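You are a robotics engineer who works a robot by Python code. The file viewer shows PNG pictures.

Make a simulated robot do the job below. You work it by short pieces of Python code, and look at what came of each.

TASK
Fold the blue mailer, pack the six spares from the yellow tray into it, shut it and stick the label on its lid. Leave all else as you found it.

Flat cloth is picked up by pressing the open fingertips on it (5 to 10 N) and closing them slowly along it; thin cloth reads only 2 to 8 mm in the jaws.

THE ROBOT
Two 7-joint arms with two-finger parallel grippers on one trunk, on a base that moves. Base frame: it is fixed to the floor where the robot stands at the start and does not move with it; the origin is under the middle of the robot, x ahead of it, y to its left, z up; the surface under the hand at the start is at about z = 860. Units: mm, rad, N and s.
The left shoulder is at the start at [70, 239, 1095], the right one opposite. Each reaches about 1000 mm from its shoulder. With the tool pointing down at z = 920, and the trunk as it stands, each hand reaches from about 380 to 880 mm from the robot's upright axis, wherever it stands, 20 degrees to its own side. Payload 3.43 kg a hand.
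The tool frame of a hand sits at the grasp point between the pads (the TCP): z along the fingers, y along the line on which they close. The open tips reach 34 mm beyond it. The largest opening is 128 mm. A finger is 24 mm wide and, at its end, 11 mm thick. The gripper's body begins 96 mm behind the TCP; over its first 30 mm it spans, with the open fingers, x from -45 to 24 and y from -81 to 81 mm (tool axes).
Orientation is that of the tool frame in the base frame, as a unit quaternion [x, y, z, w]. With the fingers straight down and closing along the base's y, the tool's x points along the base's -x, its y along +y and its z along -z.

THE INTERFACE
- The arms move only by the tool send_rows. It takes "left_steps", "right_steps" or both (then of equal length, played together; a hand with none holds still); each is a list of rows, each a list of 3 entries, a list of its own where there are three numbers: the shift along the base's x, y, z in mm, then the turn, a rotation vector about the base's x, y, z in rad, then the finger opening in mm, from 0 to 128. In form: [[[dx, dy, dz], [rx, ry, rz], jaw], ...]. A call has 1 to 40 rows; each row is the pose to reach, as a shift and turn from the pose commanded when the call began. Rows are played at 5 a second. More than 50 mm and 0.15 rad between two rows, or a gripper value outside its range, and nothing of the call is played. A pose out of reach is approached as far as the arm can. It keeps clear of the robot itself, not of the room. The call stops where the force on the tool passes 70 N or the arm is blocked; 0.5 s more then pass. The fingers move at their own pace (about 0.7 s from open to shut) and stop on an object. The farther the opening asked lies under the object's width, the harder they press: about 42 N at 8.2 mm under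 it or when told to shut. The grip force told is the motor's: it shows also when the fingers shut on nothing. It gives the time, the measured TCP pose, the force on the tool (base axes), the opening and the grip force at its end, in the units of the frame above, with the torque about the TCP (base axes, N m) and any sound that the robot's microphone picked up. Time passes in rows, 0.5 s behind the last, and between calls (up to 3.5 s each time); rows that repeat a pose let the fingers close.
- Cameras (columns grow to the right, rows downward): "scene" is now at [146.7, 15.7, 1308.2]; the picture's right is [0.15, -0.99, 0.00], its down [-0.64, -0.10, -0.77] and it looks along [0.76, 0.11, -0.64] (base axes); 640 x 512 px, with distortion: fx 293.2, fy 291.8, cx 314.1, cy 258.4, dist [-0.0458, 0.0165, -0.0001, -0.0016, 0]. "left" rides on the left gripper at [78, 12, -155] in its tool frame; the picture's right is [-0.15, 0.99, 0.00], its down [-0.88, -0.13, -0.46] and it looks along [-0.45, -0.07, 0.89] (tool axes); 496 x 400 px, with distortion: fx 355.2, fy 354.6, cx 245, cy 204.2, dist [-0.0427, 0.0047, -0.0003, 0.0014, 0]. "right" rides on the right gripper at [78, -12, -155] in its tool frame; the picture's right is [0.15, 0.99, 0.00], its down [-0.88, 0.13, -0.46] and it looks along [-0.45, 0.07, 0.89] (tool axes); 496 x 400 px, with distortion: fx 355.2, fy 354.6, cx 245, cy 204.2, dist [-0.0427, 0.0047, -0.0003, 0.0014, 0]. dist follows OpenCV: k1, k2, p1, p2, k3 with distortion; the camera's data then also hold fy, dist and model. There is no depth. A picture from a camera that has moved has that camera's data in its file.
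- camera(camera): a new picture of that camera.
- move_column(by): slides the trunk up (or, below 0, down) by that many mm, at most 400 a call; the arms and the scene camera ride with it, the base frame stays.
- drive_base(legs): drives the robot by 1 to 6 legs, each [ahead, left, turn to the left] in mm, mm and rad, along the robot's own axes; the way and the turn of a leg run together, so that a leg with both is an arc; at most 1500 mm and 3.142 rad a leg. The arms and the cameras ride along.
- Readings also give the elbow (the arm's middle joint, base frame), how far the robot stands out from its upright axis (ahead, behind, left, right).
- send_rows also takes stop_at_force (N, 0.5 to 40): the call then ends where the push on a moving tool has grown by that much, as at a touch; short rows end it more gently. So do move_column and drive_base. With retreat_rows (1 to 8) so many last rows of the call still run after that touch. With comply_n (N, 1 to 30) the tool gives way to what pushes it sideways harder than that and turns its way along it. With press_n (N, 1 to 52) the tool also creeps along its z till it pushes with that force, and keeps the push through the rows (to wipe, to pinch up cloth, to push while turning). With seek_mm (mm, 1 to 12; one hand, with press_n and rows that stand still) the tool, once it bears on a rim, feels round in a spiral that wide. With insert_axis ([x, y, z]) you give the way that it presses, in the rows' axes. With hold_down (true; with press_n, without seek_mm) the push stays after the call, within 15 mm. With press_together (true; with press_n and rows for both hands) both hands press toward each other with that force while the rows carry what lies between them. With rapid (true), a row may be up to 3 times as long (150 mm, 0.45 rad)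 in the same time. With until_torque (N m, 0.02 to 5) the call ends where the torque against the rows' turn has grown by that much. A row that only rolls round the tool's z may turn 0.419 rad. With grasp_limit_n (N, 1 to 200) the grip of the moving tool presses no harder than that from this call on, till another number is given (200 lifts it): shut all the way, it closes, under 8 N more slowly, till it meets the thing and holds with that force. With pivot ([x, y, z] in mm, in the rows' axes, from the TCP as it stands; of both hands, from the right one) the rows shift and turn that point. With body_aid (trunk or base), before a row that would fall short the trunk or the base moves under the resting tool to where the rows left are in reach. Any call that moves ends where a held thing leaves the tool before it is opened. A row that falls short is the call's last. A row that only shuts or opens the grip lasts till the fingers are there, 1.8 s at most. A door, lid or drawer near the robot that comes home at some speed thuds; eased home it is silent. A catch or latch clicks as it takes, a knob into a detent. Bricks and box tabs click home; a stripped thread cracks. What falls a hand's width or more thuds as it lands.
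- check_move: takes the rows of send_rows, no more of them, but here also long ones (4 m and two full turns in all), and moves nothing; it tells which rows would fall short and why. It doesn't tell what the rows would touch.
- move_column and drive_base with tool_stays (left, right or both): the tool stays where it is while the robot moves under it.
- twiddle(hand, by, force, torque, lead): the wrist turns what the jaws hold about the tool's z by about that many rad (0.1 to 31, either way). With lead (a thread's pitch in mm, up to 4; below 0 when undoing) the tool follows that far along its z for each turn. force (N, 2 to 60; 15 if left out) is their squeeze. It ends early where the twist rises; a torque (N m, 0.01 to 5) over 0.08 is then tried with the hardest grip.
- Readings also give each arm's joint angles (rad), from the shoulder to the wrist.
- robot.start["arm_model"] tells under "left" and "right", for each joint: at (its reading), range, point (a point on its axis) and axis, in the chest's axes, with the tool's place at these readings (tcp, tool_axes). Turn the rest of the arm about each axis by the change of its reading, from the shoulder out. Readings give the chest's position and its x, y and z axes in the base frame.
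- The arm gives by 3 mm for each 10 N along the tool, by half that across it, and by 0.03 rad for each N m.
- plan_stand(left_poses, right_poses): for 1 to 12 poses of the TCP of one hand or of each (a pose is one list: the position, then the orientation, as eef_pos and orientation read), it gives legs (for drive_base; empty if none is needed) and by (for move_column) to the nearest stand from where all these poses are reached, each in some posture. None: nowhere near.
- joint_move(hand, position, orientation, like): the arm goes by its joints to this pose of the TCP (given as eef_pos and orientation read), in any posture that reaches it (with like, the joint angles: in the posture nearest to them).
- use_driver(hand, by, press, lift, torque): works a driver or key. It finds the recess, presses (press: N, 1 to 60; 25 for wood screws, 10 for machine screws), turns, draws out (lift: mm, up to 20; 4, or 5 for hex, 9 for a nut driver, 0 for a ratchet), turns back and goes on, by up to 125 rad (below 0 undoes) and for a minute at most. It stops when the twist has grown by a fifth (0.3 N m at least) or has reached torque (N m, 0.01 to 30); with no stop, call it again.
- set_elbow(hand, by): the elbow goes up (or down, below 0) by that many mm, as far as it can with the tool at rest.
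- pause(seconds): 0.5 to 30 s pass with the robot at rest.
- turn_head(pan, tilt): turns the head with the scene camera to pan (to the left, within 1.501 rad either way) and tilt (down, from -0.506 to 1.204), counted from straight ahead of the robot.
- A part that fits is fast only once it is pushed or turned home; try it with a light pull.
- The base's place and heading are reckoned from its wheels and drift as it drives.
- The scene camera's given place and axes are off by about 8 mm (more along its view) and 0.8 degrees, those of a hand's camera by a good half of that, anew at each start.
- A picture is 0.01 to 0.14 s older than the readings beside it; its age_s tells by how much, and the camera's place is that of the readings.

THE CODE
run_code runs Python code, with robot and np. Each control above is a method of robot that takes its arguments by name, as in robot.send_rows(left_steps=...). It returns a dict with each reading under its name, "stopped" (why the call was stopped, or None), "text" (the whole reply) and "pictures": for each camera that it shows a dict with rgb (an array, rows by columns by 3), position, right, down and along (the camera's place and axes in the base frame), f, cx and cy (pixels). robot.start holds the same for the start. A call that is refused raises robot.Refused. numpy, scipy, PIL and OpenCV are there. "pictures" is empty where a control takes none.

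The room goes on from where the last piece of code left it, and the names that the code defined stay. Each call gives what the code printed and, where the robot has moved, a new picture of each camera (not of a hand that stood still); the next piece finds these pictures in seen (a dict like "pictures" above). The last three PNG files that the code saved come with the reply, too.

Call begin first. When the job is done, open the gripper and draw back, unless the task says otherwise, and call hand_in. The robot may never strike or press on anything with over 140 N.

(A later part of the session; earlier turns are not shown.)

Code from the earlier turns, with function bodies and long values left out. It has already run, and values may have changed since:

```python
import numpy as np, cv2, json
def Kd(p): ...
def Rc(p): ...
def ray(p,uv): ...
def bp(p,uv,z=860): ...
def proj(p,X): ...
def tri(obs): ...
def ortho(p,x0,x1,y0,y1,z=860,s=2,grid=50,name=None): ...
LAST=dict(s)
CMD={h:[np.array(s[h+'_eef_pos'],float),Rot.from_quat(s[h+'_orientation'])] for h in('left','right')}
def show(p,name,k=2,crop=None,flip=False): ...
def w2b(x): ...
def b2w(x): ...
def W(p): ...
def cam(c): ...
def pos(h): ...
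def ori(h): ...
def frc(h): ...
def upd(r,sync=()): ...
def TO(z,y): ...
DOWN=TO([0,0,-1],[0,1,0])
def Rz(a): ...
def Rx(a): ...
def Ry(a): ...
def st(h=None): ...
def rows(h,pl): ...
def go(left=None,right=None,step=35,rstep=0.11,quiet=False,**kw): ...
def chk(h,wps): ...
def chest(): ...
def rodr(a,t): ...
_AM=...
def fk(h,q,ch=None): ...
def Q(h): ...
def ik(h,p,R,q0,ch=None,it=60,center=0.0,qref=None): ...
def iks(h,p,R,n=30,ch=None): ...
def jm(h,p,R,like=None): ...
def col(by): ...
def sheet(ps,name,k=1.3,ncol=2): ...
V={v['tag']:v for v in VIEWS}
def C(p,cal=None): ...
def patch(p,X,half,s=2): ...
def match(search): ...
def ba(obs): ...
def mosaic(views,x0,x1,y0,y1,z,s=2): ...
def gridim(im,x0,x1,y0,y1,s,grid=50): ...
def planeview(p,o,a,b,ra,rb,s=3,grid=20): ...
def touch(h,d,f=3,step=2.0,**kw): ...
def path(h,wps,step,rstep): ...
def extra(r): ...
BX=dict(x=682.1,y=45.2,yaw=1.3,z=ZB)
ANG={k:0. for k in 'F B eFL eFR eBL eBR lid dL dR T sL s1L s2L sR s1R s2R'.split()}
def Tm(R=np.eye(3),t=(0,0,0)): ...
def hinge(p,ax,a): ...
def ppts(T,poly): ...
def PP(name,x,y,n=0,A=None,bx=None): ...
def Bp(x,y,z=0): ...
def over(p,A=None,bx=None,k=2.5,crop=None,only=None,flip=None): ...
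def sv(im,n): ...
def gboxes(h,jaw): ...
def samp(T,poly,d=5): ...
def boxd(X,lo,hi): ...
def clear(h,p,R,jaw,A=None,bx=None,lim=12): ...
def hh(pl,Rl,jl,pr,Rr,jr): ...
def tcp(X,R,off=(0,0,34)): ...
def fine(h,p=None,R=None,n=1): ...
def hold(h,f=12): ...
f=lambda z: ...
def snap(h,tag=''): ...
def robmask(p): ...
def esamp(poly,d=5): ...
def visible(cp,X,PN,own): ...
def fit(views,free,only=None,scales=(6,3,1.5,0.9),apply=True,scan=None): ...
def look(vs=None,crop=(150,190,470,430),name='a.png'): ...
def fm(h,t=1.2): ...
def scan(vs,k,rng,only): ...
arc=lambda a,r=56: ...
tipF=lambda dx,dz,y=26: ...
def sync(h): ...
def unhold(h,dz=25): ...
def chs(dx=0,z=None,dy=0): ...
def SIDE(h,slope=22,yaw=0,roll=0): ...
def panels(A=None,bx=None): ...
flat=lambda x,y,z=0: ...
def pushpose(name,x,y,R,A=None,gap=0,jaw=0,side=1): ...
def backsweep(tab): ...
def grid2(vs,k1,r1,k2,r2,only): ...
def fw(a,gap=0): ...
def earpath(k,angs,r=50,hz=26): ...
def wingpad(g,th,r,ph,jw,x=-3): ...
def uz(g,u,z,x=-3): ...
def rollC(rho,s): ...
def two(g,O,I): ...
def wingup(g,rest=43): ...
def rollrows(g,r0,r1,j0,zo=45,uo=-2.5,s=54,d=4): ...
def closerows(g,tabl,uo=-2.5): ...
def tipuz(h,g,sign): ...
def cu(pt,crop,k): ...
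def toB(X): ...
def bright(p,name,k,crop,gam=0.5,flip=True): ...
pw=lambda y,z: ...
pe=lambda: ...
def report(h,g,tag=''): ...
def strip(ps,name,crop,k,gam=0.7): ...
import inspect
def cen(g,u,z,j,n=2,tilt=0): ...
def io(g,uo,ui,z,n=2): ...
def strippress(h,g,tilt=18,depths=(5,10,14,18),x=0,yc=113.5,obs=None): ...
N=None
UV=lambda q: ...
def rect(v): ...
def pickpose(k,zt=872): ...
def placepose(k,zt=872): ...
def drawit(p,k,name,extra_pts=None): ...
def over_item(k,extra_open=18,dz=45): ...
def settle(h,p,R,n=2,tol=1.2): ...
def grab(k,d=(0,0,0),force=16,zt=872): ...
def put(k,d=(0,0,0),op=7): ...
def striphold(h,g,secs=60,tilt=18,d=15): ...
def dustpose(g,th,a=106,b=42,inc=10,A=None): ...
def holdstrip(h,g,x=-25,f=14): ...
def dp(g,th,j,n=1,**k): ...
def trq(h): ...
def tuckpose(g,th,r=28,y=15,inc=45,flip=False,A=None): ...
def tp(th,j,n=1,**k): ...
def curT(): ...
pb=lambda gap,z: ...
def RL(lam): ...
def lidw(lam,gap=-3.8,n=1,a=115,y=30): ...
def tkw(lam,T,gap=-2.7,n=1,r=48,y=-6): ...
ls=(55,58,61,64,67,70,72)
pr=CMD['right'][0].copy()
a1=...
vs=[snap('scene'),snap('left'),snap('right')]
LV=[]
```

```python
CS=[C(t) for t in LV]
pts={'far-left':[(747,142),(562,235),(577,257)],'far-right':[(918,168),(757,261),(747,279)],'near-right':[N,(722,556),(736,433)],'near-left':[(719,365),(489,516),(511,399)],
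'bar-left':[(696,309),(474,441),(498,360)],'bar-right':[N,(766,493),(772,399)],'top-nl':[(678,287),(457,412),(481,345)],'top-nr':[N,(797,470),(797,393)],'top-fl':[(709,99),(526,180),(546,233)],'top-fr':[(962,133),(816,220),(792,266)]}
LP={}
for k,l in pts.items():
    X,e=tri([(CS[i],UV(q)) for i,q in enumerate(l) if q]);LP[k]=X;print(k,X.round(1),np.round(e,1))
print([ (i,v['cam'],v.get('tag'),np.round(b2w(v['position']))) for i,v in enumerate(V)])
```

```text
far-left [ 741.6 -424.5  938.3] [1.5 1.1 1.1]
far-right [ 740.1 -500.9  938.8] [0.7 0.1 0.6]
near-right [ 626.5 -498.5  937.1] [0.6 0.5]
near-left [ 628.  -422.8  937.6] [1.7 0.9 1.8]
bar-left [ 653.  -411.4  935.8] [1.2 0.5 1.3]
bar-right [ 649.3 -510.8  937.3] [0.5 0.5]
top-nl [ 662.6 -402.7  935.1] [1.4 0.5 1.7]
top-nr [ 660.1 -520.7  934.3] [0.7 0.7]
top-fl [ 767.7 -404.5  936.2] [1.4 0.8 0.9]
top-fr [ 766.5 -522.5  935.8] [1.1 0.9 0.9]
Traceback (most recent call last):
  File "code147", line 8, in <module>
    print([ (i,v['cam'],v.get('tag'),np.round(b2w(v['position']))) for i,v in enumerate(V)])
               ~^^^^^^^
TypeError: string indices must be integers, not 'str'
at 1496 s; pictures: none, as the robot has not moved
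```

```python
for k,v in V.items():
    try: print(k,v['cam'],np.round(b2w(v['position'])),np.round(b2w(v['along']),2))
    except Exception as e: print(k,type(v),e)
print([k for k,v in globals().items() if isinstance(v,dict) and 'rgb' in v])
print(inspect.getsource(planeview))
```

```text
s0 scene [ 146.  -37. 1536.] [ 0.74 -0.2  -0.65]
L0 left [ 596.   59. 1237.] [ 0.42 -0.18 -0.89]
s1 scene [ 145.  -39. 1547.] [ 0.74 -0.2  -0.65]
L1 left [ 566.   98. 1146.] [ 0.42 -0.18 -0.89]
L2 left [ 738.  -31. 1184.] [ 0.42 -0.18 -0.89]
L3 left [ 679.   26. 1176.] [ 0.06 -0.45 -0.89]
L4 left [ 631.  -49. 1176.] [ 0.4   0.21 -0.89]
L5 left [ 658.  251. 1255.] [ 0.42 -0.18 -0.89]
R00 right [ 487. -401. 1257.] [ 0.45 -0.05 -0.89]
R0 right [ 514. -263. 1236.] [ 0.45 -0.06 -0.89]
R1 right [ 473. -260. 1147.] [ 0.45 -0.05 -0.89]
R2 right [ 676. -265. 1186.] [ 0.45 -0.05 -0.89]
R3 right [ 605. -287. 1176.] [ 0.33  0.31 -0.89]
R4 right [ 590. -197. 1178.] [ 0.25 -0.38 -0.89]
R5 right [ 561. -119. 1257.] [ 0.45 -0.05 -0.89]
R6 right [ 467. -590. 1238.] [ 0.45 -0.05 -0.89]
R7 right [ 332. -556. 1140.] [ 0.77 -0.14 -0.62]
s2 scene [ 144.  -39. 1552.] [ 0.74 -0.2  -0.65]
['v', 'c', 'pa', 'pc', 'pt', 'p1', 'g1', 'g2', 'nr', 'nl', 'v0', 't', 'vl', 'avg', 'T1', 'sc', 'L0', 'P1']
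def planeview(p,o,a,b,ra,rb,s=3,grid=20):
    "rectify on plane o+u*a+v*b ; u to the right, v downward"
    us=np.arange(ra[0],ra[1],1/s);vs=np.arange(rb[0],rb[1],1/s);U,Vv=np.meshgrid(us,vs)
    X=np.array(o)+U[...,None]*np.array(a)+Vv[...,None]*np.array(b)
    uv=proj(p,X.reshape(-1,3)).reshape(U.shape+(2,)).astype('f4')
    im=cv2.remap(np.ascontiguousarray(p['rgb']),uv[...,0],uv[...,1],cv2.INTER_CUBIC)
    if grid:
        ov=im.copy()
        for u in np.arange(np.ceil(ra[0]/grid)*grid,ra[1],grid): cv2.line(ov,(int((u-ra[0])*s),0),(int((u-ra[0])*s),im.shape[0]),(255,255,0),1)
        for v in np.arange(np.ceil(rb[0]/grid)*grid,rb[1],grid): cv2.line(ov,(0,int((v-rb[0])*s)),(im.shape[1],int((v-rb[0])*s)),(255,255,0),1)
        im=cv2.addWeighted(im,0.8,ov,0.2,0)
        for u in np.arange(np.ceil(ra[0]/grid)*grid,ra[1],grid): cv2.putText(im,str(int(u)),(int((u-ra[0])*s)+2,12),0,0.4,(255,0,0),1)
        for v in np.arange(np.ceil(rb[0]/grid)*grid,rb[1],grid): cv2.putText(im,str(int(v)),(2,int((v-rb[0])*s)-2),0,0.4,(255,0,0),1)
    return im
at 1496 s; pictures: none, as the robot has not moved
```

```python
go(right=[(np.array([560,-300,1060.]),Ry(-15)*DOWN,60),(np.array([585,-150,1000.]),Rz(-60)*Rx(0)*Ry(12)*DOWN,110,2)],quiet=True) if False else None
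for i in range(8):
    r=robot.pause(seconds=30);upd(r);print(extra(r),LAST['time'],toB(pos('left')+ori('left').apply([0,0,34])),b2w(LAST['left_mean force']))
def HZ(yaw,pitch=0,camside=1):
    "horizontal tool, closing axis vertical; camside +1: camera to the left of the pointing direction"
    R0=TO([1,0,0],[0,0,camside])
    return Ry(pitch)*Rz(yaw)*R0
print(HZ(0).apply([1,0,0]),HZ(0,0,-1).apply([1,0,0]))
for dx,dy,cz in ((0,0,1305),(0,0,1150),(0,-200,1305),(0,-200,1150)):
  for yaw in (0,30):
    for cs in (1,-1):
        o=[]
        for X,pit in (([643,-461,937.5],0),([550,30,955],8)):
            R=HZ(yaw,pit,cs);s=iks('right',tcp(X,R),R,n=10,ch=chs(dx=dx,dy=dy,z=cz))
            o.append([(round(m,2),q.round(1).tolist(),np.round(e).tolist()) for m,q,e in s[:1]])
        print(dy,cz,yaw,cs,o)
```

```text
[] 1525.9 [-34.6  29.   73.9] [-0.81  1.71  5.35]
[] 1555.9 [-34.1  28.4  72.9] [-0.45  0.91  5.2 ]
[] 1585.9 [-34.1  28.2  72.9] [-0.24  0.5   5.18]
[] 1615.9 [-34.   28.1  72.9] [-0.51  0.3   5.21]
[] 1645.9 [-33.9  28.   72.9] [-0.54  0.22  5.19]
[] 1675.9 [-33.8  28.   72.9] [-0.35  0.11  5.13]
[] 1705.9 [-33.8  28.   72.9] [-0.26  0.11  5.11]
[] 1735.9 [-33.8  28.   72.9] [-0.18  0.01  5.08]
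[0. 1. 0.] [ 0. -1.  0.]
0 1305 0 1 [[(np.float64(0.71), [-0.2, 0.5, 0.2, 1.7, -1.9, 0.1, -2.3], [37.0, -424.0, 942.0])], [(np.float64(0.4), [-0.0, 0.1, -0.8, 2.1, -1.0, -1.0, 2.5], [77.0, -212.0, 875.0])]]
0 1305 0 -1 [[(np.float64(0.77), [-0.2, 0.5, 0.2, 1.7, -1.8, 0.2, 0.7], [40.0, -404.0, 930.0])], [(np.float64(0.37), [-0.2, -0.0, -0.7, 2.1, -1.0, -0.8, -0.8], [29.0, -163.0, 878.0])]]
0 1305 30 1 [[(np.float64(0.69), [1.0, 1.3, -1.9, 1.3, -2.1, -1.0, -1.3], [198.0, -593.0, 1202.0])], [(np.float64(0.26), [0.2, 0.5, -0.9, 2.2, 2.6, 0.7, -0.5], [146.0, -390.0, 929.0])]]
0 1305 30 -1 [[(np.float64(1.13), [-0.0, 0.7, 0.2, 1.3, -0.8, 0.8, -0.1], [94.0, -485.0, 987.0])], [(np.float64(0.32), [-0.2, 0.2, -0.4, 2.2, 0.2, -0.5, -1.6], [32.0, -249.0, 880.0])]]
0 1150 0 1 [[(np.float64(0.45), [-0.1, 0.5, 0.4, 2.1, -2.4, 0.6, -1.7], [79.0, -412.0, 778.0])], [(np.float64(0.11), [0.3, 0.0, -1.0, 2.4, -0.8, -1.5, 2.2], [204.0, -183.0, 742.0])]]
0 1150 0 -1 [[(np.float64(0.45), [0.1, 0.3, 0.6, 2.1, -2.2, 0.8, 1.1], [126.0, -331.0, 746.0])], [(np.float64(0.11), [0.1, -0.1, -0.8, 2.4, -0.8, -1.3, -1.1], [134.0, -126.0, 731.0])]]
0 1150 30 1 [[(np.float64(0.69), [-0.0, 1.4, -0.3, 1.7, 0.5, 0.5, 2.3], [96.0, -616.0, 1064.0])], []]
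0 1150 30 -1 [[(np.float64(0.85), [-0.1, 0.9, 0.3, 1.7, -1.0, 0.7, 0.4], [82.0, -532.0, 883.0])], []]
-200 1305 0 1 [[(np.float64(0.54), [-0.1, 0.3, -0.1, 2.0, -0.4, -0.3, 2.3], [43.0, -518.0, 893.0])], [(np.float64(0.03), [-0.1, -0.4, -0.9, 1.7, 1.7, 0.9, -0.5], [66.0, -217.0, 914.0])]]
-200 1305 0 -1 [[(np.float64(0.54), [-0.1, 0.5, -0.2, 2.0, -0.8, -0.4, -0.4], [56.0, -576.0, 915.0])], [(np.float64(0.03), [0.9, -0.2, -1.9, 1.7, 2.7, 2.0, -3.0], [393.0, -285.0, 1046.0])]]
-200 1305 30 1 [[(np.float64(0.74), [0.8, 1.1, -1.6, 1.8, -1.6, -0.7, -2.0], [218.0, -770.0, 1155.0])], [(np.float64(0.4), [0.2, 0.0, -1.0, 1.9, 2.5, 0.8, -0.7], [163.0, -387.0, 886.0])]]
-200 1305 30 -1 [[(np.float64(0.74), [-0.1, 0.6, -0.1, 1.8, -1.0, 0.3, 0.1], [76.0, -648.0, 957.0])], [(np.float64(0.17), [-0.1, -0.2, -0.6, 1.9, -0.3, -0.5, -1.5], [43.0, -276.0, 893.0])]]
-200 1150 0 1 [[(np.float64(0.2), [0.1, 0.8, -0.4, 2.3, -0.4, -0.9, 2.6], [137.0, -680.0, 835.0])], [(np.float64(0.03), [0.3, -0.4, -1.1, 1.9, 2.0, 1.4, -0.8], [183.0, -212.0, 779.0])]]
-200 1150 0 -1 [[(np.float64(0.2), [0.0, 0.2, 0.1, 2.3, 0.1, -0.8, -1.4], [105.0, -492.0, 732.0])], [(np.float64(0.03), [0.3, -0.4, -1.1, 1.9, -1.1, -1.4, -0.8], [184.0, -213.0, 779.0])]]
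-200 1150 30 1 [[(np.float64(0.43), [1.2, 1.3, -1.8, 2.1, -1.3, -0.6, -2.2], [193.0, -803.0, 1095.0])], [(np.float64(0.16), [0.4, -0.0, -1.0, 2.2, 2.7, 1.2, -0.9], [253.0, -351.0, 764.0])]]
-200 1150 30 -1 [[(np.float64(0.43), [0.0, 0.6, 0.1, 2.1, -1.9, 0.6, 1.0], [105.0, -633.0, 793.0])], [(np.float64(0.32), [0.4, -0.1, -1.0, 2.2, -0.4, -1.2, -1.0], [236.0, -340.0, 758.0])]]
at 1736 s; pictures: scene
```

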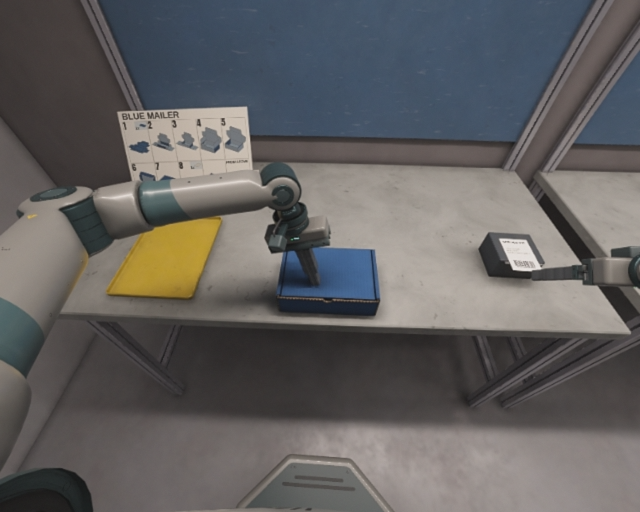

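```python
go(right=[(np.array([530,-330,1060.]),Ry(-25)*DOWN,110),(np.array([545,-150,1000.]),Rz(48)*Ry(-38)*DOWN,128,3)])
S=[snap('right')]
pl=CMD['left'][0].copy();go(left=[(pl+[0,0,10],None,0,4),(pl+[0,0,50],None,0,3)],step=5,quiet=True)
S.append(snap('right'))
r=robot.pause(seconds=30);upd(r);r=robot.pause(seconds=30);upd(r);S.append(snap('right'))
ims=[cv2.resize((255*(p['rgb'][60:300,100:440]/255.)**0.7).astype('u1')[::-1,::-1],None,fx=2.2,fy=2.2,interpolation=cv2.INTER_CUBIC) for p in S]
sv(np.vstack([np.hstack(ims[:2]),np.hstack([ims[2],ims[2]*0])]),'a.png')
```

```text
right p [ 545.33 -150.14  998.8 ] z [ 0.41  0.46 -0.79] y [-0.74  0.67 -0.  ] F [0.15 0.17 0.5 ] gap 127.8 grip 0.0 t 1739.1
at 1802 s; pictures: scene, right, left, a.png
```

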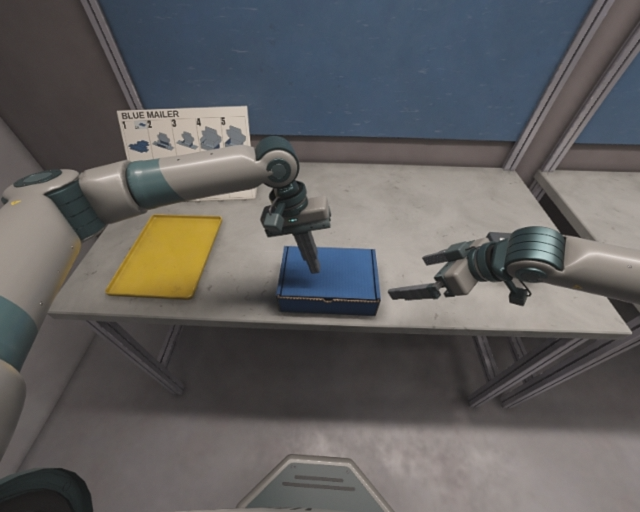

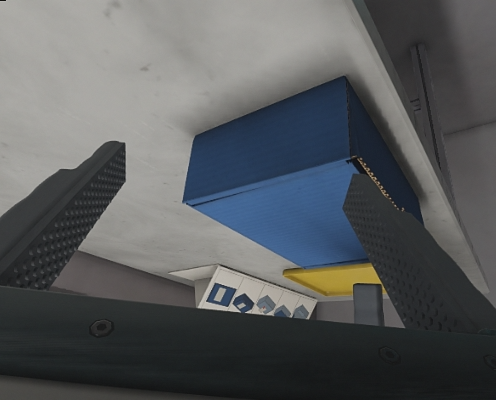

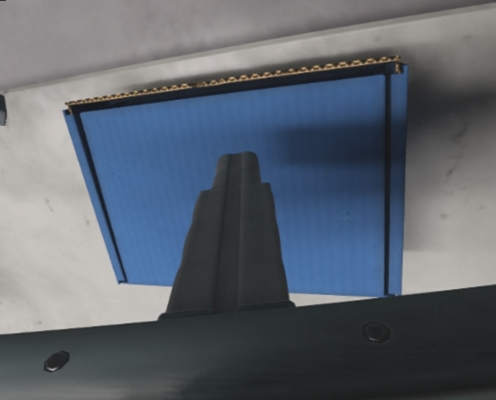

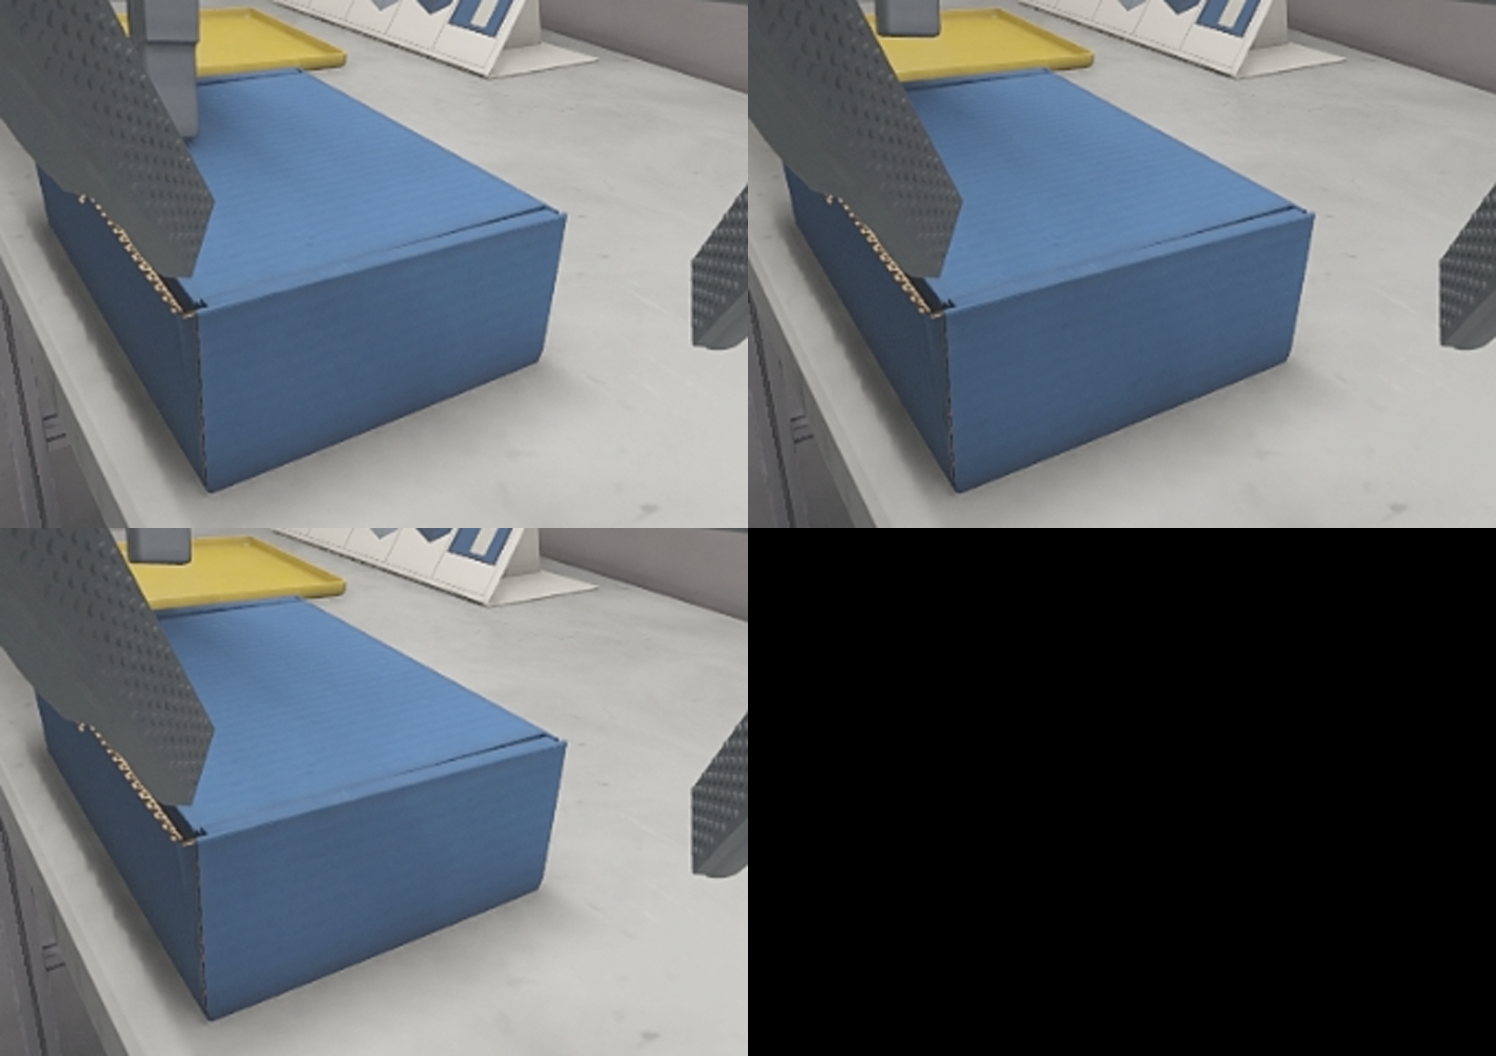

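```python
go(left=[(np.array([580,200,1080.]),Ry(-10)*DOWN,60),(np.array([720,380,1030.]),Ry(-40)*DOWN,128),(np.array([835,385,950.]),Ry(-48)*DOWN,128,4)])
ps=[snap('left') for i in range(4)];K1=dict(ps[0]);K1['rgb']=np.mean([p['rgb'].astype(float) for p in ps],0).astype('u1')
bright(K1,'a.png',3,(0,0,496,330),1.0)
```

```text
left p [834.59 386.02 946.3 ] z [ 0.74 -0.   -0.67] y [0. 1. 0.] F [-0.56 -0.16 -0.6 ] gap 128.1 grip 0.0 t 1806.7
   off target by 3.9 mm 0.006 rad
at 1807 s; pictures: scene, left, a.png
```

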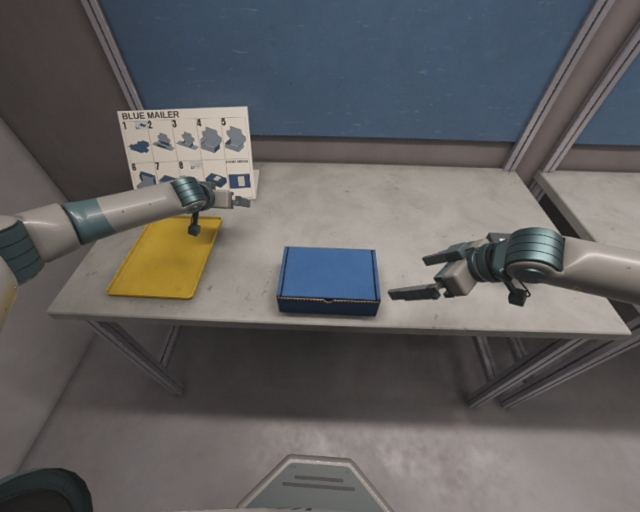

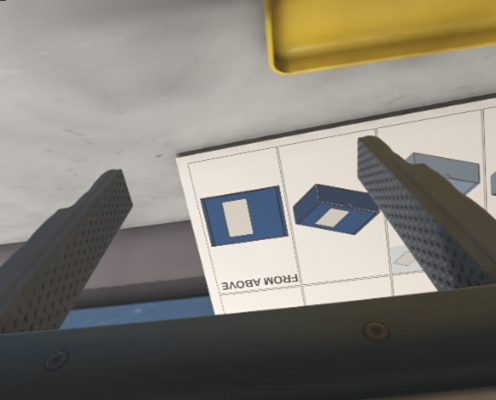

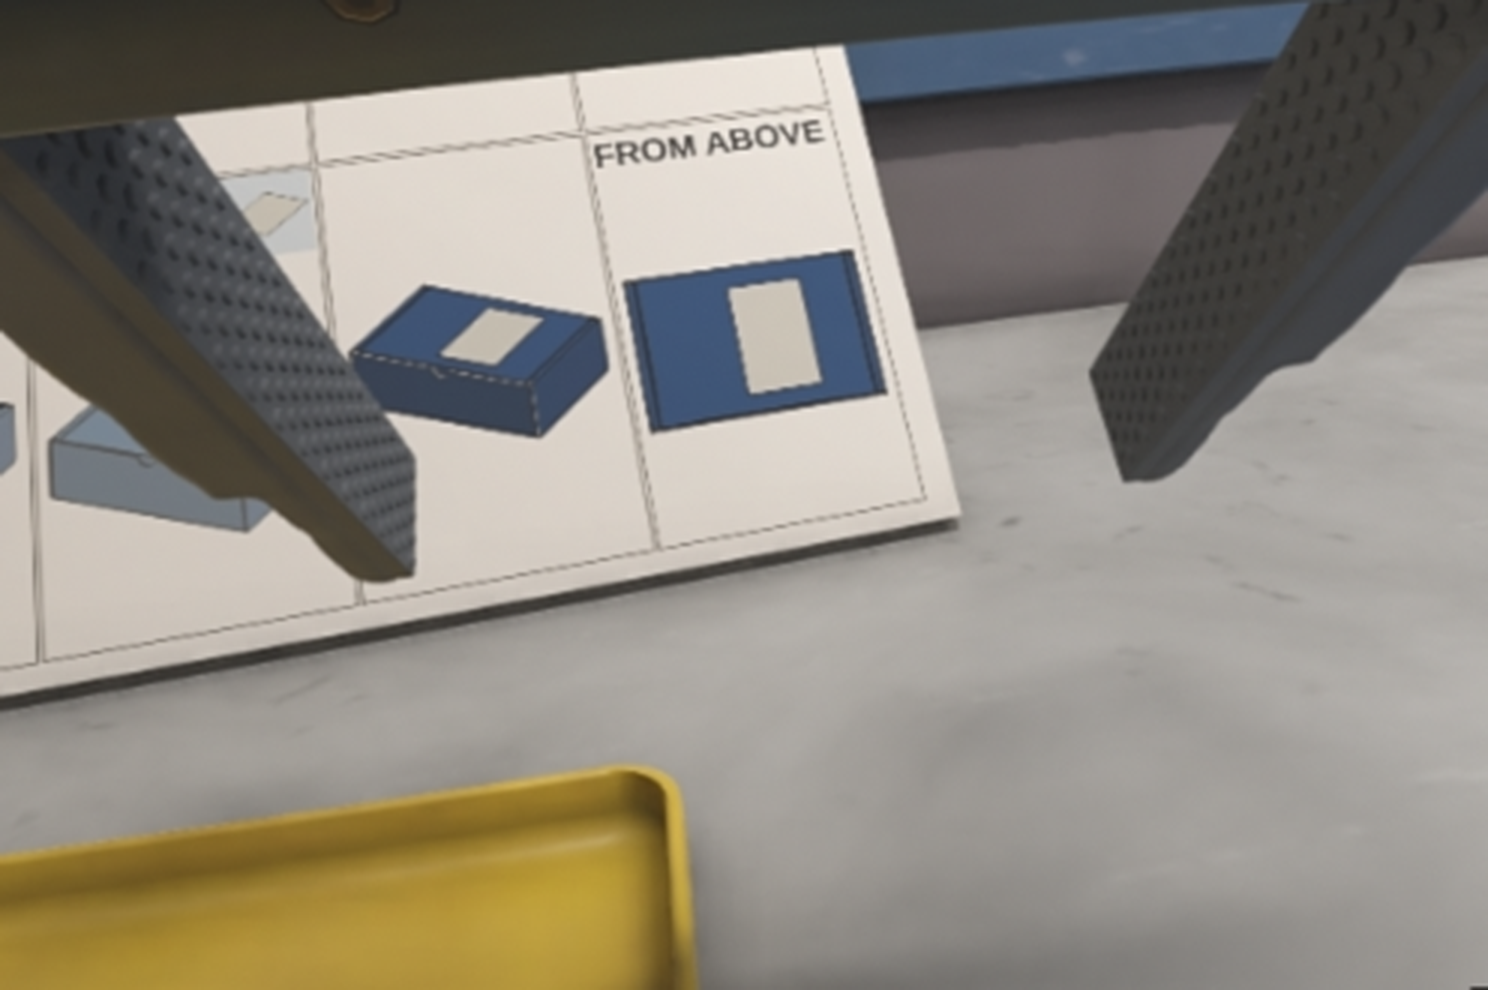

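```python
UV3=lambda q:np.array([495.5-q[0]/3,329.5-q[1]/3])
Kc=np.array([[355.2,0,245],[0,354.6,204.2],[0,0,1]]);Dc=np.array([-0.0427,0.0047,-0.0003,0.0014,0])
und=lambda l:cv2.undistortPoints(np.array([UV3(q) for q in l],'f4')[:,None],Kc,Dc,P=Kc)[:,0]
bo=und([(624,282),(852,250),(886,393),(653,433)]);la=und([(728,289),(798,279),(821,380),(750,393)])
Hm=cv2.getPerspectiveTransform(bo.astype('f4'),np.array([[80.5,121.8],[80.5,-121.8],[-80.5,-121.8],[-80.5,121.8]],'f4'))
Lc=cv2.perspectiveTransform(la[:,None],Hm)[:,0];print(Lc.round(1),Lc.mean(0))
im=cv2.undistort(K1['rgb'],Kc,Dc);M=np.array([[0,-4,560],[-4,0,400],[0,0,1.]])@Hm
sv(cv2.warpPerspective(im,M,(1120,800),flags=cv2.INTER_CUBIC),'b.png')
go(left=[(np.array([835,470,955.]),Ry(-48)*DOWN,128,4)],quiet=True)
bright(snap('left'),'a.png',5,(100,100,380,310),1.0)
```

```text
[[ 57.   18.3]
 [ 56.8 -56.8]
 [-55.3 -57. ]
 [-56.5  18.3]] [  0.52 -19.32]
at 1808 s; pictures: scene, left, b.png, a.png
```

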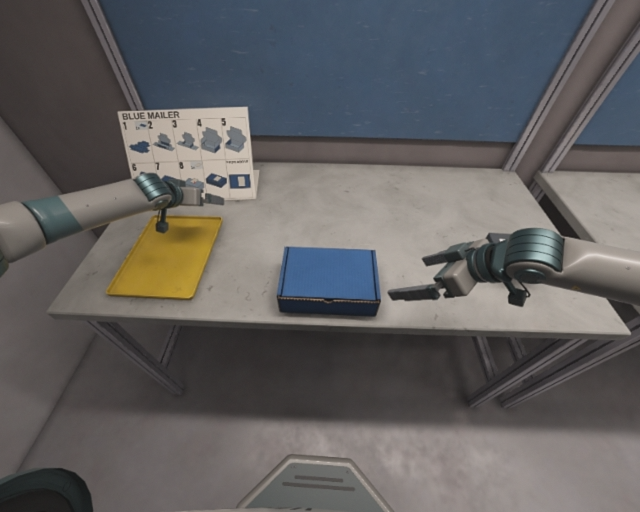

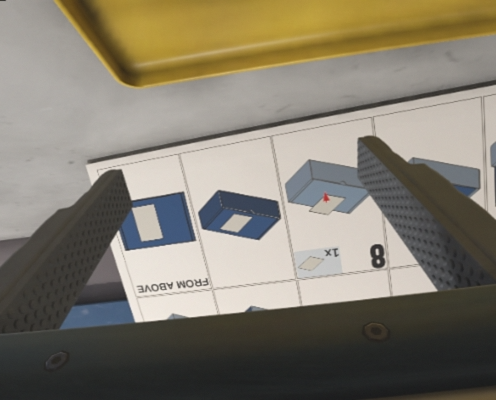

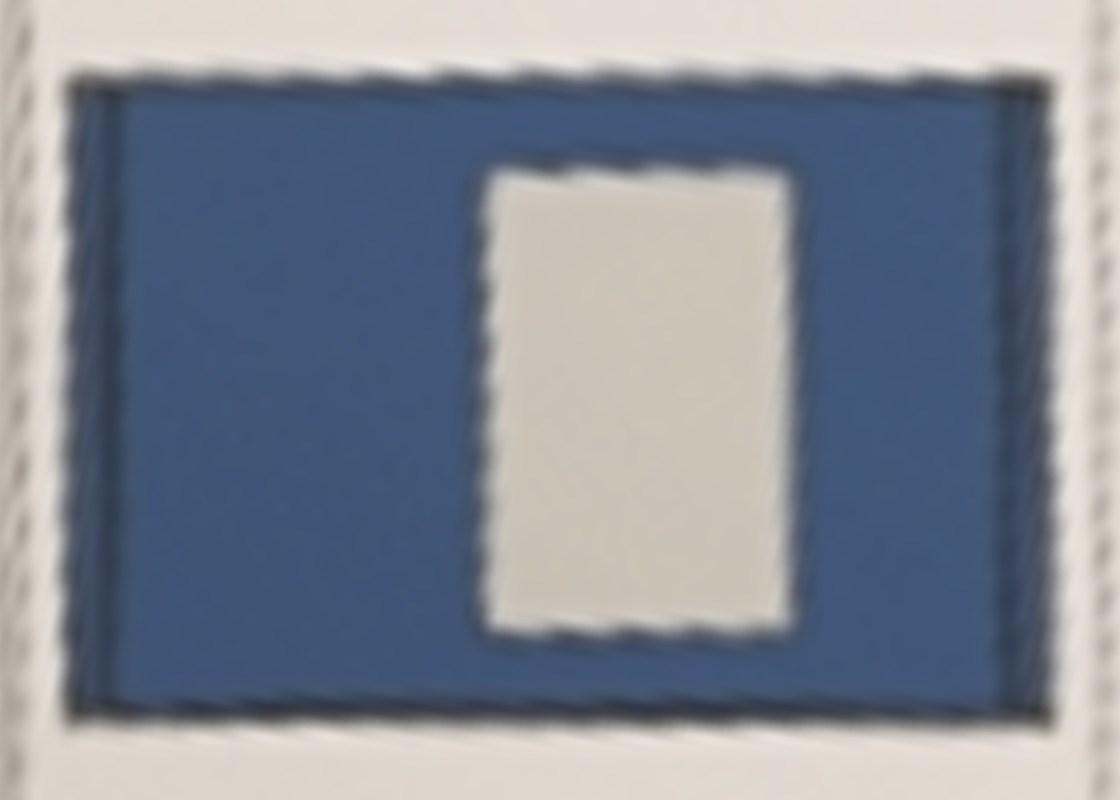

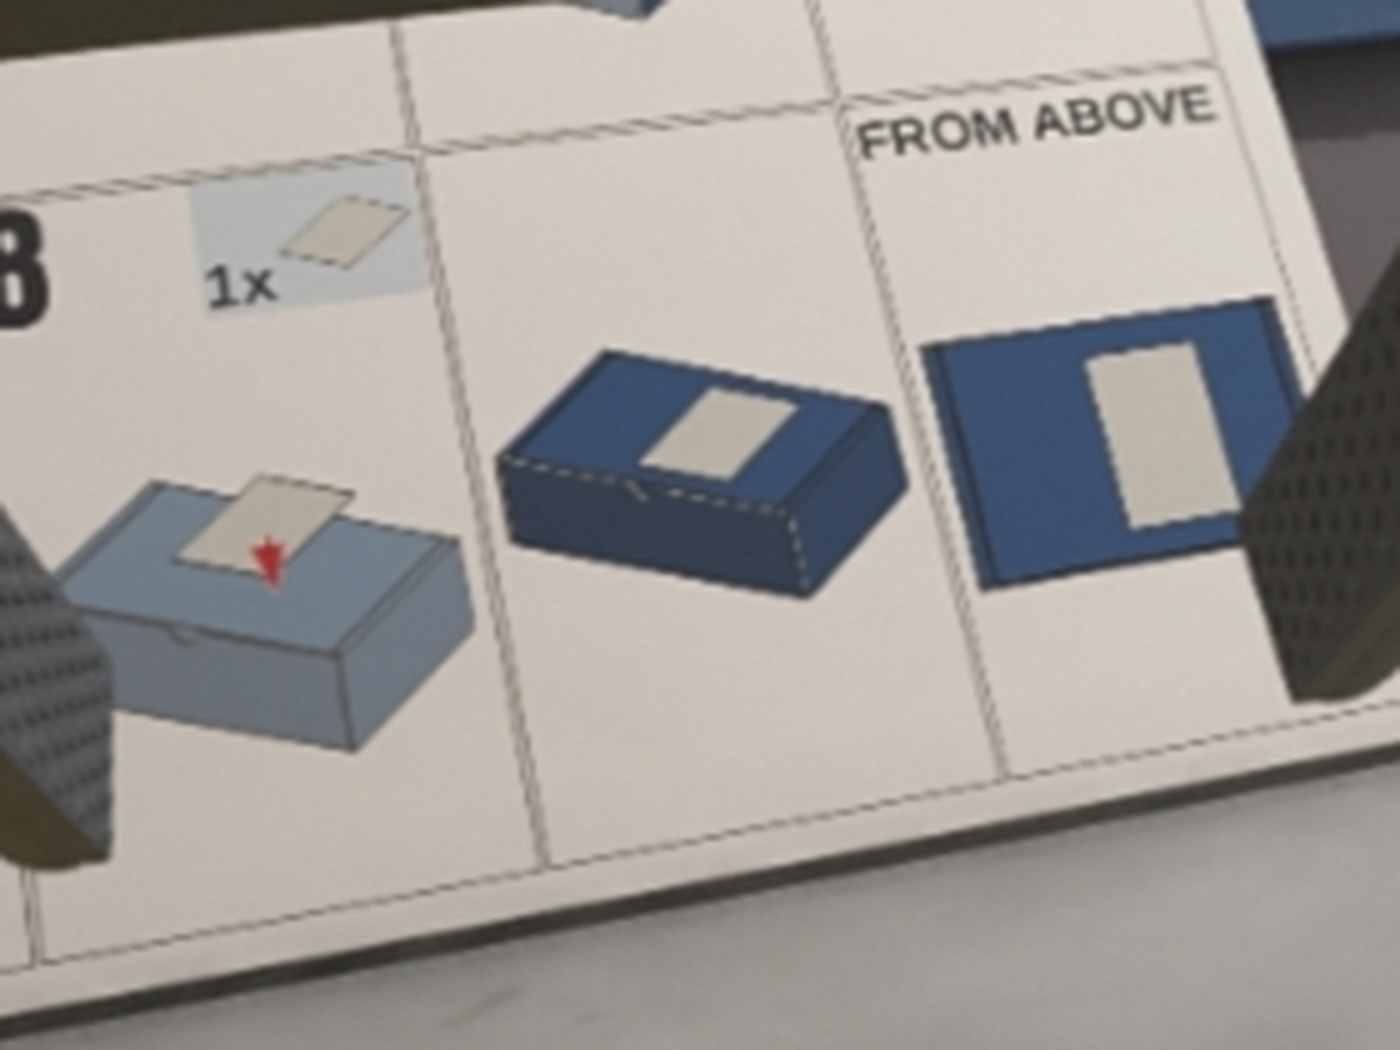

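```python
go(left=[(np.array([720,420,1040.]),Ry(-35)*DOWN,60),(np.array([580,270,1070.]),Ry(-10)*DOWN,60)],quiet=True)
go(right=[(np.array([530,-250,1060.]),Rz(20)*Ry(-30)*DOWN,60),(np.array([540,-420,1070.]),Ry(-35)*DOWN,30)],quiet=True);print(Q('right'))
for cs in (1,-1):
    R=HZ(-1,0,cs);R1=HZ(-1,30,cs);Rb2=HZ(1,8,cs)
    wps=[(np.array([550,-450,1060.]),R1,30),(np.array([560,-461,1000.]),R,30),(tcp([600,-461,938],R),R,20),(tcp([643,-461,938],R),R,20),(tcp([600,-461,1000],R),R,0),(tcp([550,-200,1010],Rb2),Rb2,0),(tcp([550,30,1010],Rb2),Rb2,0),(tcp([550,30,953],Rb2),Rb2,0),(tcp([500,30,953],Rb2),Rb2,0)]
    print(cs,R.apply([1,0,0]));r=chk('right',wps)
    q=Q('right')
    for w in wps:
        q,e,a=ik('right',w[0],w[1],q,it=120,center=0.05,qref=q.copy());print('  ',q.round(2),round(e,1),round(a,2),fk('right',q,chest())[2][3].round())
```

```text
[ 1.21  1.5  -1.37  2.22 -2.16  1.03 -2.25]
1 [0.02 1.   0.  ]
right hand would fall short: row 9 (row 9: joint 6, 7 at its end (1 is at the shoulder); short by 10.0 mm and 0.0 rad; another posture of the arm reaches the last pose; with body_aid the robot looks for a place from which the rows are in reach)
   [ 2.16  1.66 -2.54  2.23 -2.83  0.65 -0.32] 10.3 0.04 [  70. -624. 1290.]
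   [ 2.27  2.12 -2.54  2.13 -2.83  0.15 -0.76] 114.6 0.22 [ -72. -570. 1167.]
   [ 2.18  2.06 -2.54  2.08 -2.83  0.09 -0.72] 147.9 0.31 [ -66. -582. 1194.]
   [ 2.15  1.86 -2.54  2.   -2.83  0.11 -0.57] 150.6 0.4 [  -4. -611. 1242.]
   [ 2.27  2.1  -2.54  2.13 -2.83  0.15 -0.74] 116.5 0.23 [ -66. -575. 1173.]
   [-0.27 -0.18  0.17  2.4  -2.83  0.72 -1.96] 0.1 0.0 [ -15. -125.  908.]
   [-0.4  -0.37 -0.21  2.17 -2.83  0.31 -2.28] 33.1 0.2 [-59. -33. 946.]
   [-0.41 -0.37 -0.2   2.04 -2.83  0.19 -2.29] 23.8 0.15 [-61. -33. 947.]
   [-0.55 -0.37 -0.26  2.12 -2.83  0.13 -2.32] 20.9 0.13 [-113.  -32.  970.]
-1 [-0.02 -1.    0.  ]
right hand would fall short: row 1, 2, 3, 4, 5, 6, 7, 8, 9 (row 1: joint 5, 7 at its end (1 is at the shoulder); short by 7.0 mm and 0.367 rad; another posture of the arm reaches the last pose; with body_aid the robot looks for a place from which the rows are in reach)
   [ 2.08  1.32 -2.54  2.26 -2.83  0.95 -2.97] 49.0 0.25 [ 192. -605. 1360.]
   [ 2.12  1.4  -2.54  2.14 -2.83  0.75 -2.97] 90.3 0.65 [ 160. -615. 1346.]
   [ 2.01  1.36 -2.54  2.03 -2.83  0.62 -2.97] 98.1 0.72 [ 179. -610. 1345.]
   [ 1.73  1.28 -2.25  1.9  -2.83  0.61 -2.97] 88.4 0.7 [ 218. -598. 1326.]
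   [ 2.12  1.39 -2.54  2.13 -2.83  0.74 -2.97] 89.4 0.65 [ 163. -614. 1348.]
   [ 1.74  0.29 -2.54  2.48 -2.83  1.98 -2.1 ] 66.8 0.35 [ 484. -297. 1368.]
   [ 1.65 -0.16 -2.54  2.2  -2.83  1.98 -1.99] 26.5 0.11 [ 489. -107. 1330.]
   [ 1.52 -0.17 -2.54  2.07 -2.83  1.98 -2.02] 28.7 0.14 [ 485. -102. 1276.]
   [ 1.52 -0.18 -2.54  2.15 -2.83  1.98 -2.  ] 47.1 0.2 [ 484.  -98. 1277.]
at 1813 s; pictures: scene, right, left
```

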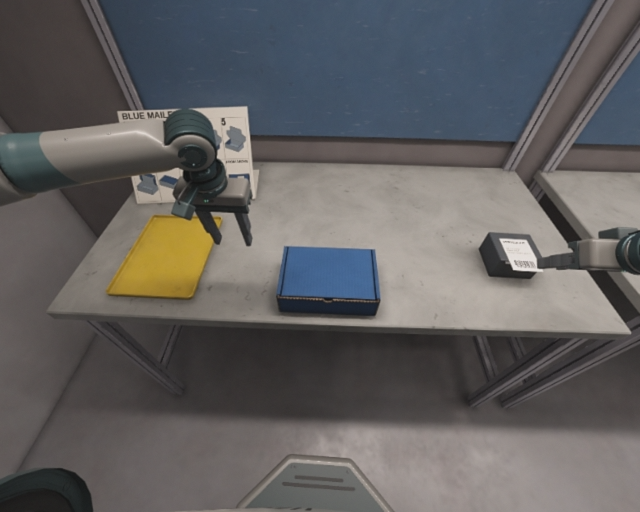

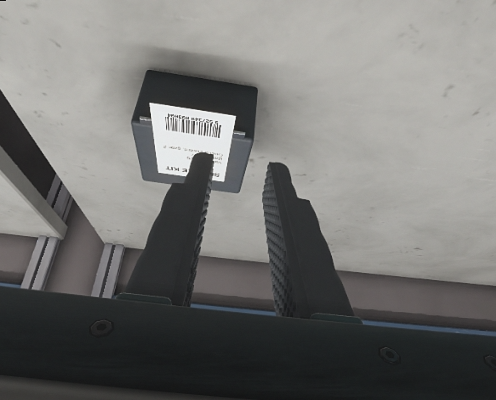

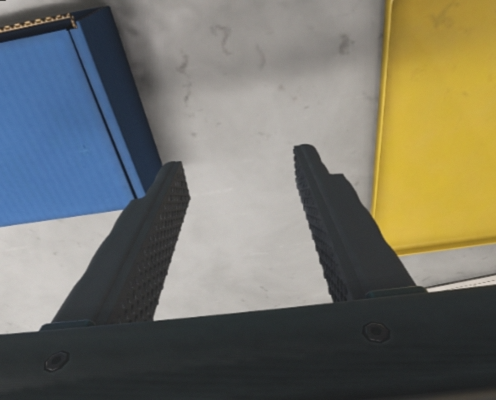

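```python
def margin(h,q): m=_AM[h]['rg'];return np.minimum(q-m[:,0],m[:,1]-q).min()
for cz,dx in ((1305,0),(1380,0),(1305,-50)):
  for cs in (1,-1):
    ch=chs(dx=dx,z=cz);R=HZ(-1,0,cs);Rb2=HZ(1,8,cs)
    P=[(tcp([500,30,953],Rb2),Rb2),(tcp([550,30,953],Rb2),Rb2),(tcp([550,30,1010],Rb2),Rb2),(tcp([560,-100,1010],Rb2),Rb2),(tcp([575,-230,1010],R),R),(tcp([590,-350,1010],R),R),(tcp([600,-461,1000],R),R),(tcp([643,-461,938],R),R),(tcp([590,-461,938],R),R),(tcp([570,-461,1040],R),R)]
    for mg,q,el in iks('right',*P[0],n=25,ch=ch)[:3]:
        out=[]
        for p,Rr in P:
            q,e,a=ik('right',p,Rr,q,ch,it=80,center=0.08);out.append((q.copy(),e,a,fk('right',q,ch)[2][3]))
        print(cz,dx,cs,'minmargin %.2f maxerr %.1f'%(min(margin('right',o[0]) for o in out),max(o[1] for o in out)),out[0][0].round(1),out[0][3].round(),out[7][0].round(1),out[7][3].round(),out[9][0].round(2))
```

```text
1305 0 1 minmargin 0.13 maxerr 0.0 [ 0.1  0.3 -1.1  2.2  2.1  1.3 -0.5] [ 114. -273.  885.] [-0.1  1.  -0.3  1.8  1.8  0.4  0.7] [  63. -538. 1046.] [-0.56  1.14  0.06  2.12  2.14  0.55  0.45]
1305 0 1 minmargin 0.13 maxerr 0.0 [-0.2  0.1 -0.8  2.2  2.   1.  -0.7] [  15. -208.  879.] [-0.2  0.8 -0.1  1.8  1.8  0.3  0.6] [  48. -510. 1013.] [-0.55  1.06  0.11  2.12  2.2   0.47  0.34]
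1305 0 1 minmargin 0.13 maxerr 0.0 [-0.2  0.1 -0.9  2.2 -1.1 -1.   2.5] [  23. -215.  878.] [-0.2  0.6  0.1  1.8 -0.1 -0.   2.3] [  36. -441.  954.] [-0.42  0.68  0.33  2.12  0.18 -0.25  2.14]
1305 0 -1 minmargin 0.13 maxerr 0.0 [ 0.2  0.3 -1.2  2.2 -1.1 -1.4 -0.4] [ 150. -288.  893.] [-0.1  1.  -0.3  1.8 -1.3 -0.5  0.7] [  66. -542. 1051.] [-0.56  1.15  0.05  2.12 -1.01 -0.56  0.46]
1305 0 -1 minmargin 0.13 maxerr 0.0 [-0.2  0.  -0.8  2.2 -1.1 -0.9 -0.7] [  -6. -188.  882.] [-0.2  0.6  0.1  1.8 -0.9 -0.1  0. ] [  36. -455.  964.] [-0.51  0.92  0.19  2.12 -0.73 -0.34  0.05]
1305 0 -1 minmargin 0.06 maxerr 0.0 [-0.1  0.1 -0.9  2.2  2.   1.   2.5] [  34. -224.  877.] [-0.2  0.6  0.1  1.8  2.5  0.1  2.9] [  36. -449.  960.] [-0.48  0.85  0.24  2.12  2.61  0.29  2.94]
1380 0 1 minmargin 0.31 maxerr 0.0 [-0.   0.3 -1.1  2.   1.9  1.1 -0.3] [  83. -276.  958.] [-0.1  0.8 -0.4  1.5  1.4  0.5  1. ] [  72. -507. 1084.] [-0.46  0.91 -0.    1.96  1.85  0.39  0.56]
1380 0 1 minmargin 0.31 maxerr 0.0 [-0.3  0.1 -0.7  2.   1.8  0.8 -0.4] [ -21. -196.  960.] [-0.1  0.7 -0.2  1.5  1.2  0.3  1.1] [  58. -480. 1058.] [-0.32  0.4   0.41  1.96  1.24 -0.27  0.85]
1380 0 1 minmargin 0.27 maxerr 0.0 [-0.2  0.1 -0.8  2.  -1.3 -0.8  2.7] [  -7. -211.  957.] [-0.1  0.5  0.1  1.5 -0.3  0.2  2.4] [  46. -397. 1001.] [-0.4   0.61  0.25  1.96 -0.02 -0.07  2.24]
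1380 0 -1 minmargin 0.31 maxerr 0.0 [ 0.1  0.3 -1.3  2.  -1.2 -1.3 -0.2] [ 135. -298.  968.] [-0.   0.9 -0.6  1.5 -1.6 -0.6  1. ] [  95. -533. 1115.] [-0.34  1.21 -0.39  1.96 -1.28 -0.75  0.76]
1380 0 -1 minmargin 0.05 maxerr 0.0 [-0.2  0.1 -0.8  2.   1.9  0.9  2.8] [  10. -227.  955.] [-0.1  0.4  0.2  1.5  2.3 -0.2  2.8] [  49. -372.  988.] [-0.42  0.65  0.22  1.96  2.44  0.1   2.96]
1380 0 -1 minmargin 0.08 maxerr 0.0 [-0.5 -0.3 -0.4  2.  -1.2 -0.2 -0.8] [ -97.  -49. 1011.] [-0.1  0.4  0.2  1.5 -0.8  0.2 -0.3] [  49. -375.  990.] [-0.42  0.65  0.22  1.96 -0.67 -0.09 -0.23]
1305 -50 1 minmargin 0.23 maxerr 0.0 [-0.1  0.1 -0.8  2.1 -1.  -1.   2.5] [  10. -202.  875.] [-0.   0.6  0.   1.6 -0.  -0.   2.2] [  35. -441.  952.] [-0.26  0.69  0.25  2.03  0.24 -0.28  2.06]
1305 -50 1 minmargin 0.23 maxerr 0.0 [ 0.2  0.2 -1.1  2.1  2.1  1.3 -0.5] [ 104. -271.  891.] [-0.   0.9 -0.3  1.6  1.8  0.3  0.6] [  49. -513. 1018.] [-0.3   1.14 -0.12  2.03  2.24  0.52  0.37]
1305 -50 1 minmargin 0.23 maxerr 0.0 [-0.1  0.1 -0.8  2.1  2.1  1.  -0.7] [  16. -208.  875.] [-0.   0.8 -0.2  1.6  1.9  0.2  0.5] [  41. -490.  993.] [-0.31  1.11 -0.09  2.03  2.26  0.5   0.32]
1305 -50 -1 minmargin 0.23 maxerr 0.0 [ 0.3  0.3 -1.2  2.1 -1.  -1.4 -0.4] [ 146. -290.  906.] [-0.   0.9 -0.3  1.6 -1.3 -0.3  0.6] [  49. -513. 1017.] [-0.31  1.1  -0.08  2.03 -0.87 -0.48  0.31]
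1305 -50 -1 minmargin 0.13 maxerr 0.0 [-0.1  0.1 -0.8  2.1  2.1  1.   2.5] [  12. -203.  875.] [-0.   0.6  0.   1.6  2.6  0.1  2.7] [  35. -448.  957.] [-0.3   0.86  0.12  2.03  2.73  0.3   2.83]
1305 -50 -1 minmargin 0.23 maxerr 0.0 [-0.1  0.  -0.8  2.1 -1.  -0.9 -0.7] [  -2. -190.  876.] [-0.   0.7 -0.   1.6 -0.8 -0.1 -0.1] [  36. -454.  962.] [-0.31  0.95  0.05  2.03 -0.65 -0.36 -0.01]
at 1813 s; pictures: none, as the robot has not moved
```

```python
col(1380-LAST['chest position'][2])
RP=HZ(-1,0,-1)
p=tcp([570,-461,1110],RP);q,e,a=ik('right',p,RP,[-0.34,1.21,-0.39,1.96,-1.28,-0.75,0.76],it=80,center=0.05);print(q.round(2),e,a)
jm('right',p,RP,like=q);print(LAST['right_elbow'])
```

```text
[] [-9.8, 44.2, 1377.9]
[-0.45  1.41 -0.29  2.12 -1.1  -0.85  0.72] 0.024528270548132343 1.957917854900005e-05
right p [ 536.38 -460.36 1109.7 ] z [ 1.   -0.02 -0.  ] y [-0. -0. -1.] F [0.6  1.08 1.4 ] gap 30.0 grip 0.1 t 1820.0
[-0.48  1.4  -0.25  2.12 -1.1  -0.85  0.71]
[217.2, -577.9, 1290.4]
at 1820 s; pictures: scene, right, left
```

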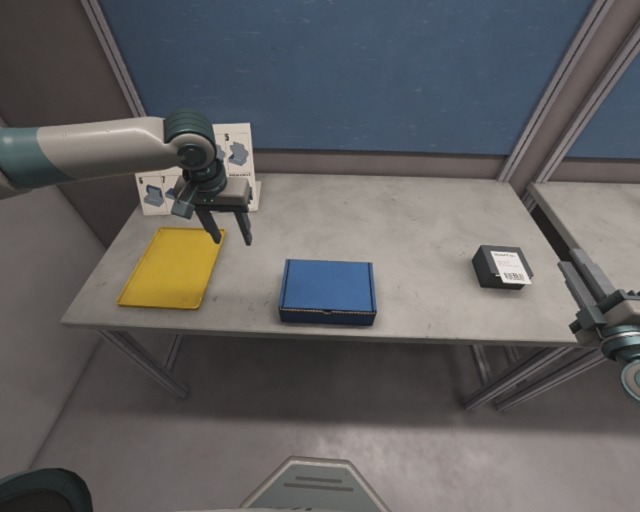

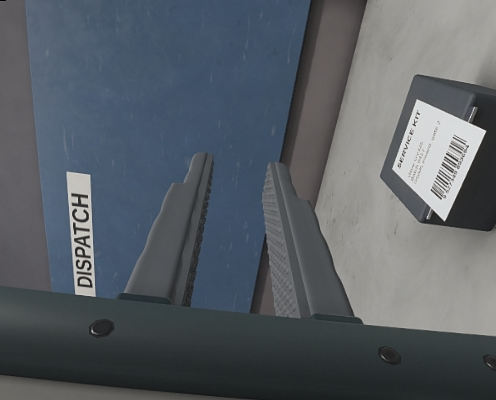

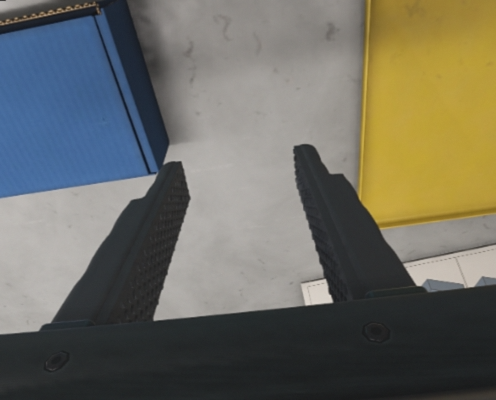

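```python
def lw(X,j,n=1,R=None):
    R=RP if R is None else R
    return (tcp(X,R),R,j,n)
Rb2=HZ(1,8,-1)
chk('right',[lw([600,-461,985],24),lw([605,-461,939],24),lw([643,-461,938],20),lw([600,-461,1000],0),lw([550,-200,1010],0,R=Rb2),lw([550,30,1010],0,R=Rb2),lw([550,30,953],0,R=Rb2),lw([500,30,953],0,R=Rb2)])
go(right=[lw([600,-461,985],24,4)]);LV.append(snap('right'))
settle('right',*lw([605,-461,965],24)[:2])
r=go(right=[lw([612,-461,939],24,3)],step=5,stop_at_force=5);LV.append(snap('right'));print(Q('right'))
def sideshow(p,name,k=3,crop=(130,20,370,300),pts=None):
    im=cv2.resize((255*(p['rgb']/255.)**0.8).astype('u1'),None,fx=k,fy=k,interpolation=cv2.INTER_CUBIC)
    if pts is not None:
        uv=(np.array([np.ravel(proj(C(p),x))[:2] for x in pts])+0.5)*k-0.5
        cv2.polylines(im,[uv.round().astype(np.int32)],True,(255,0,255),1)
    sv(np.ascontiguousarray(np.rot90(im[crop[1]*k:crop[3]*k,crop[0]*k:crop[2]*k],-1)),name)
LC=np.array([LP[k] for k in('far-left','far-right','near-right','near-left')])
sideshow(LV[-2],'a.png',4,(170,20,420,300),LC);sideshow(LV[-1],'b.png',4,(130,20,380,300),LC)
```

```text
every row is in reach
right p [ 565.61 -456.66  986.2 ] z [ 1.   -0.02  0.  ] y [ 0.  0. -1.] F [-0.2  -0.36 -0.4 ] gap 23.8 grip 0.1 t 1822.2
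   off target by 4.0 mm 0.003 rad
right p [ 577.24 -462.34  938.3 ] z [ 1.   -0.02  0.  ] y [ 0.  0. -1.] F [ 0.82 -0.42 -0.7 ] gap 23.8 grip 0.1 t 1825.9
[-0.14  0.95 -0.48  1.61 -1.62 -0.61  0.98]
at 1826 s; pictures: scene, right, a.png, b.png
```

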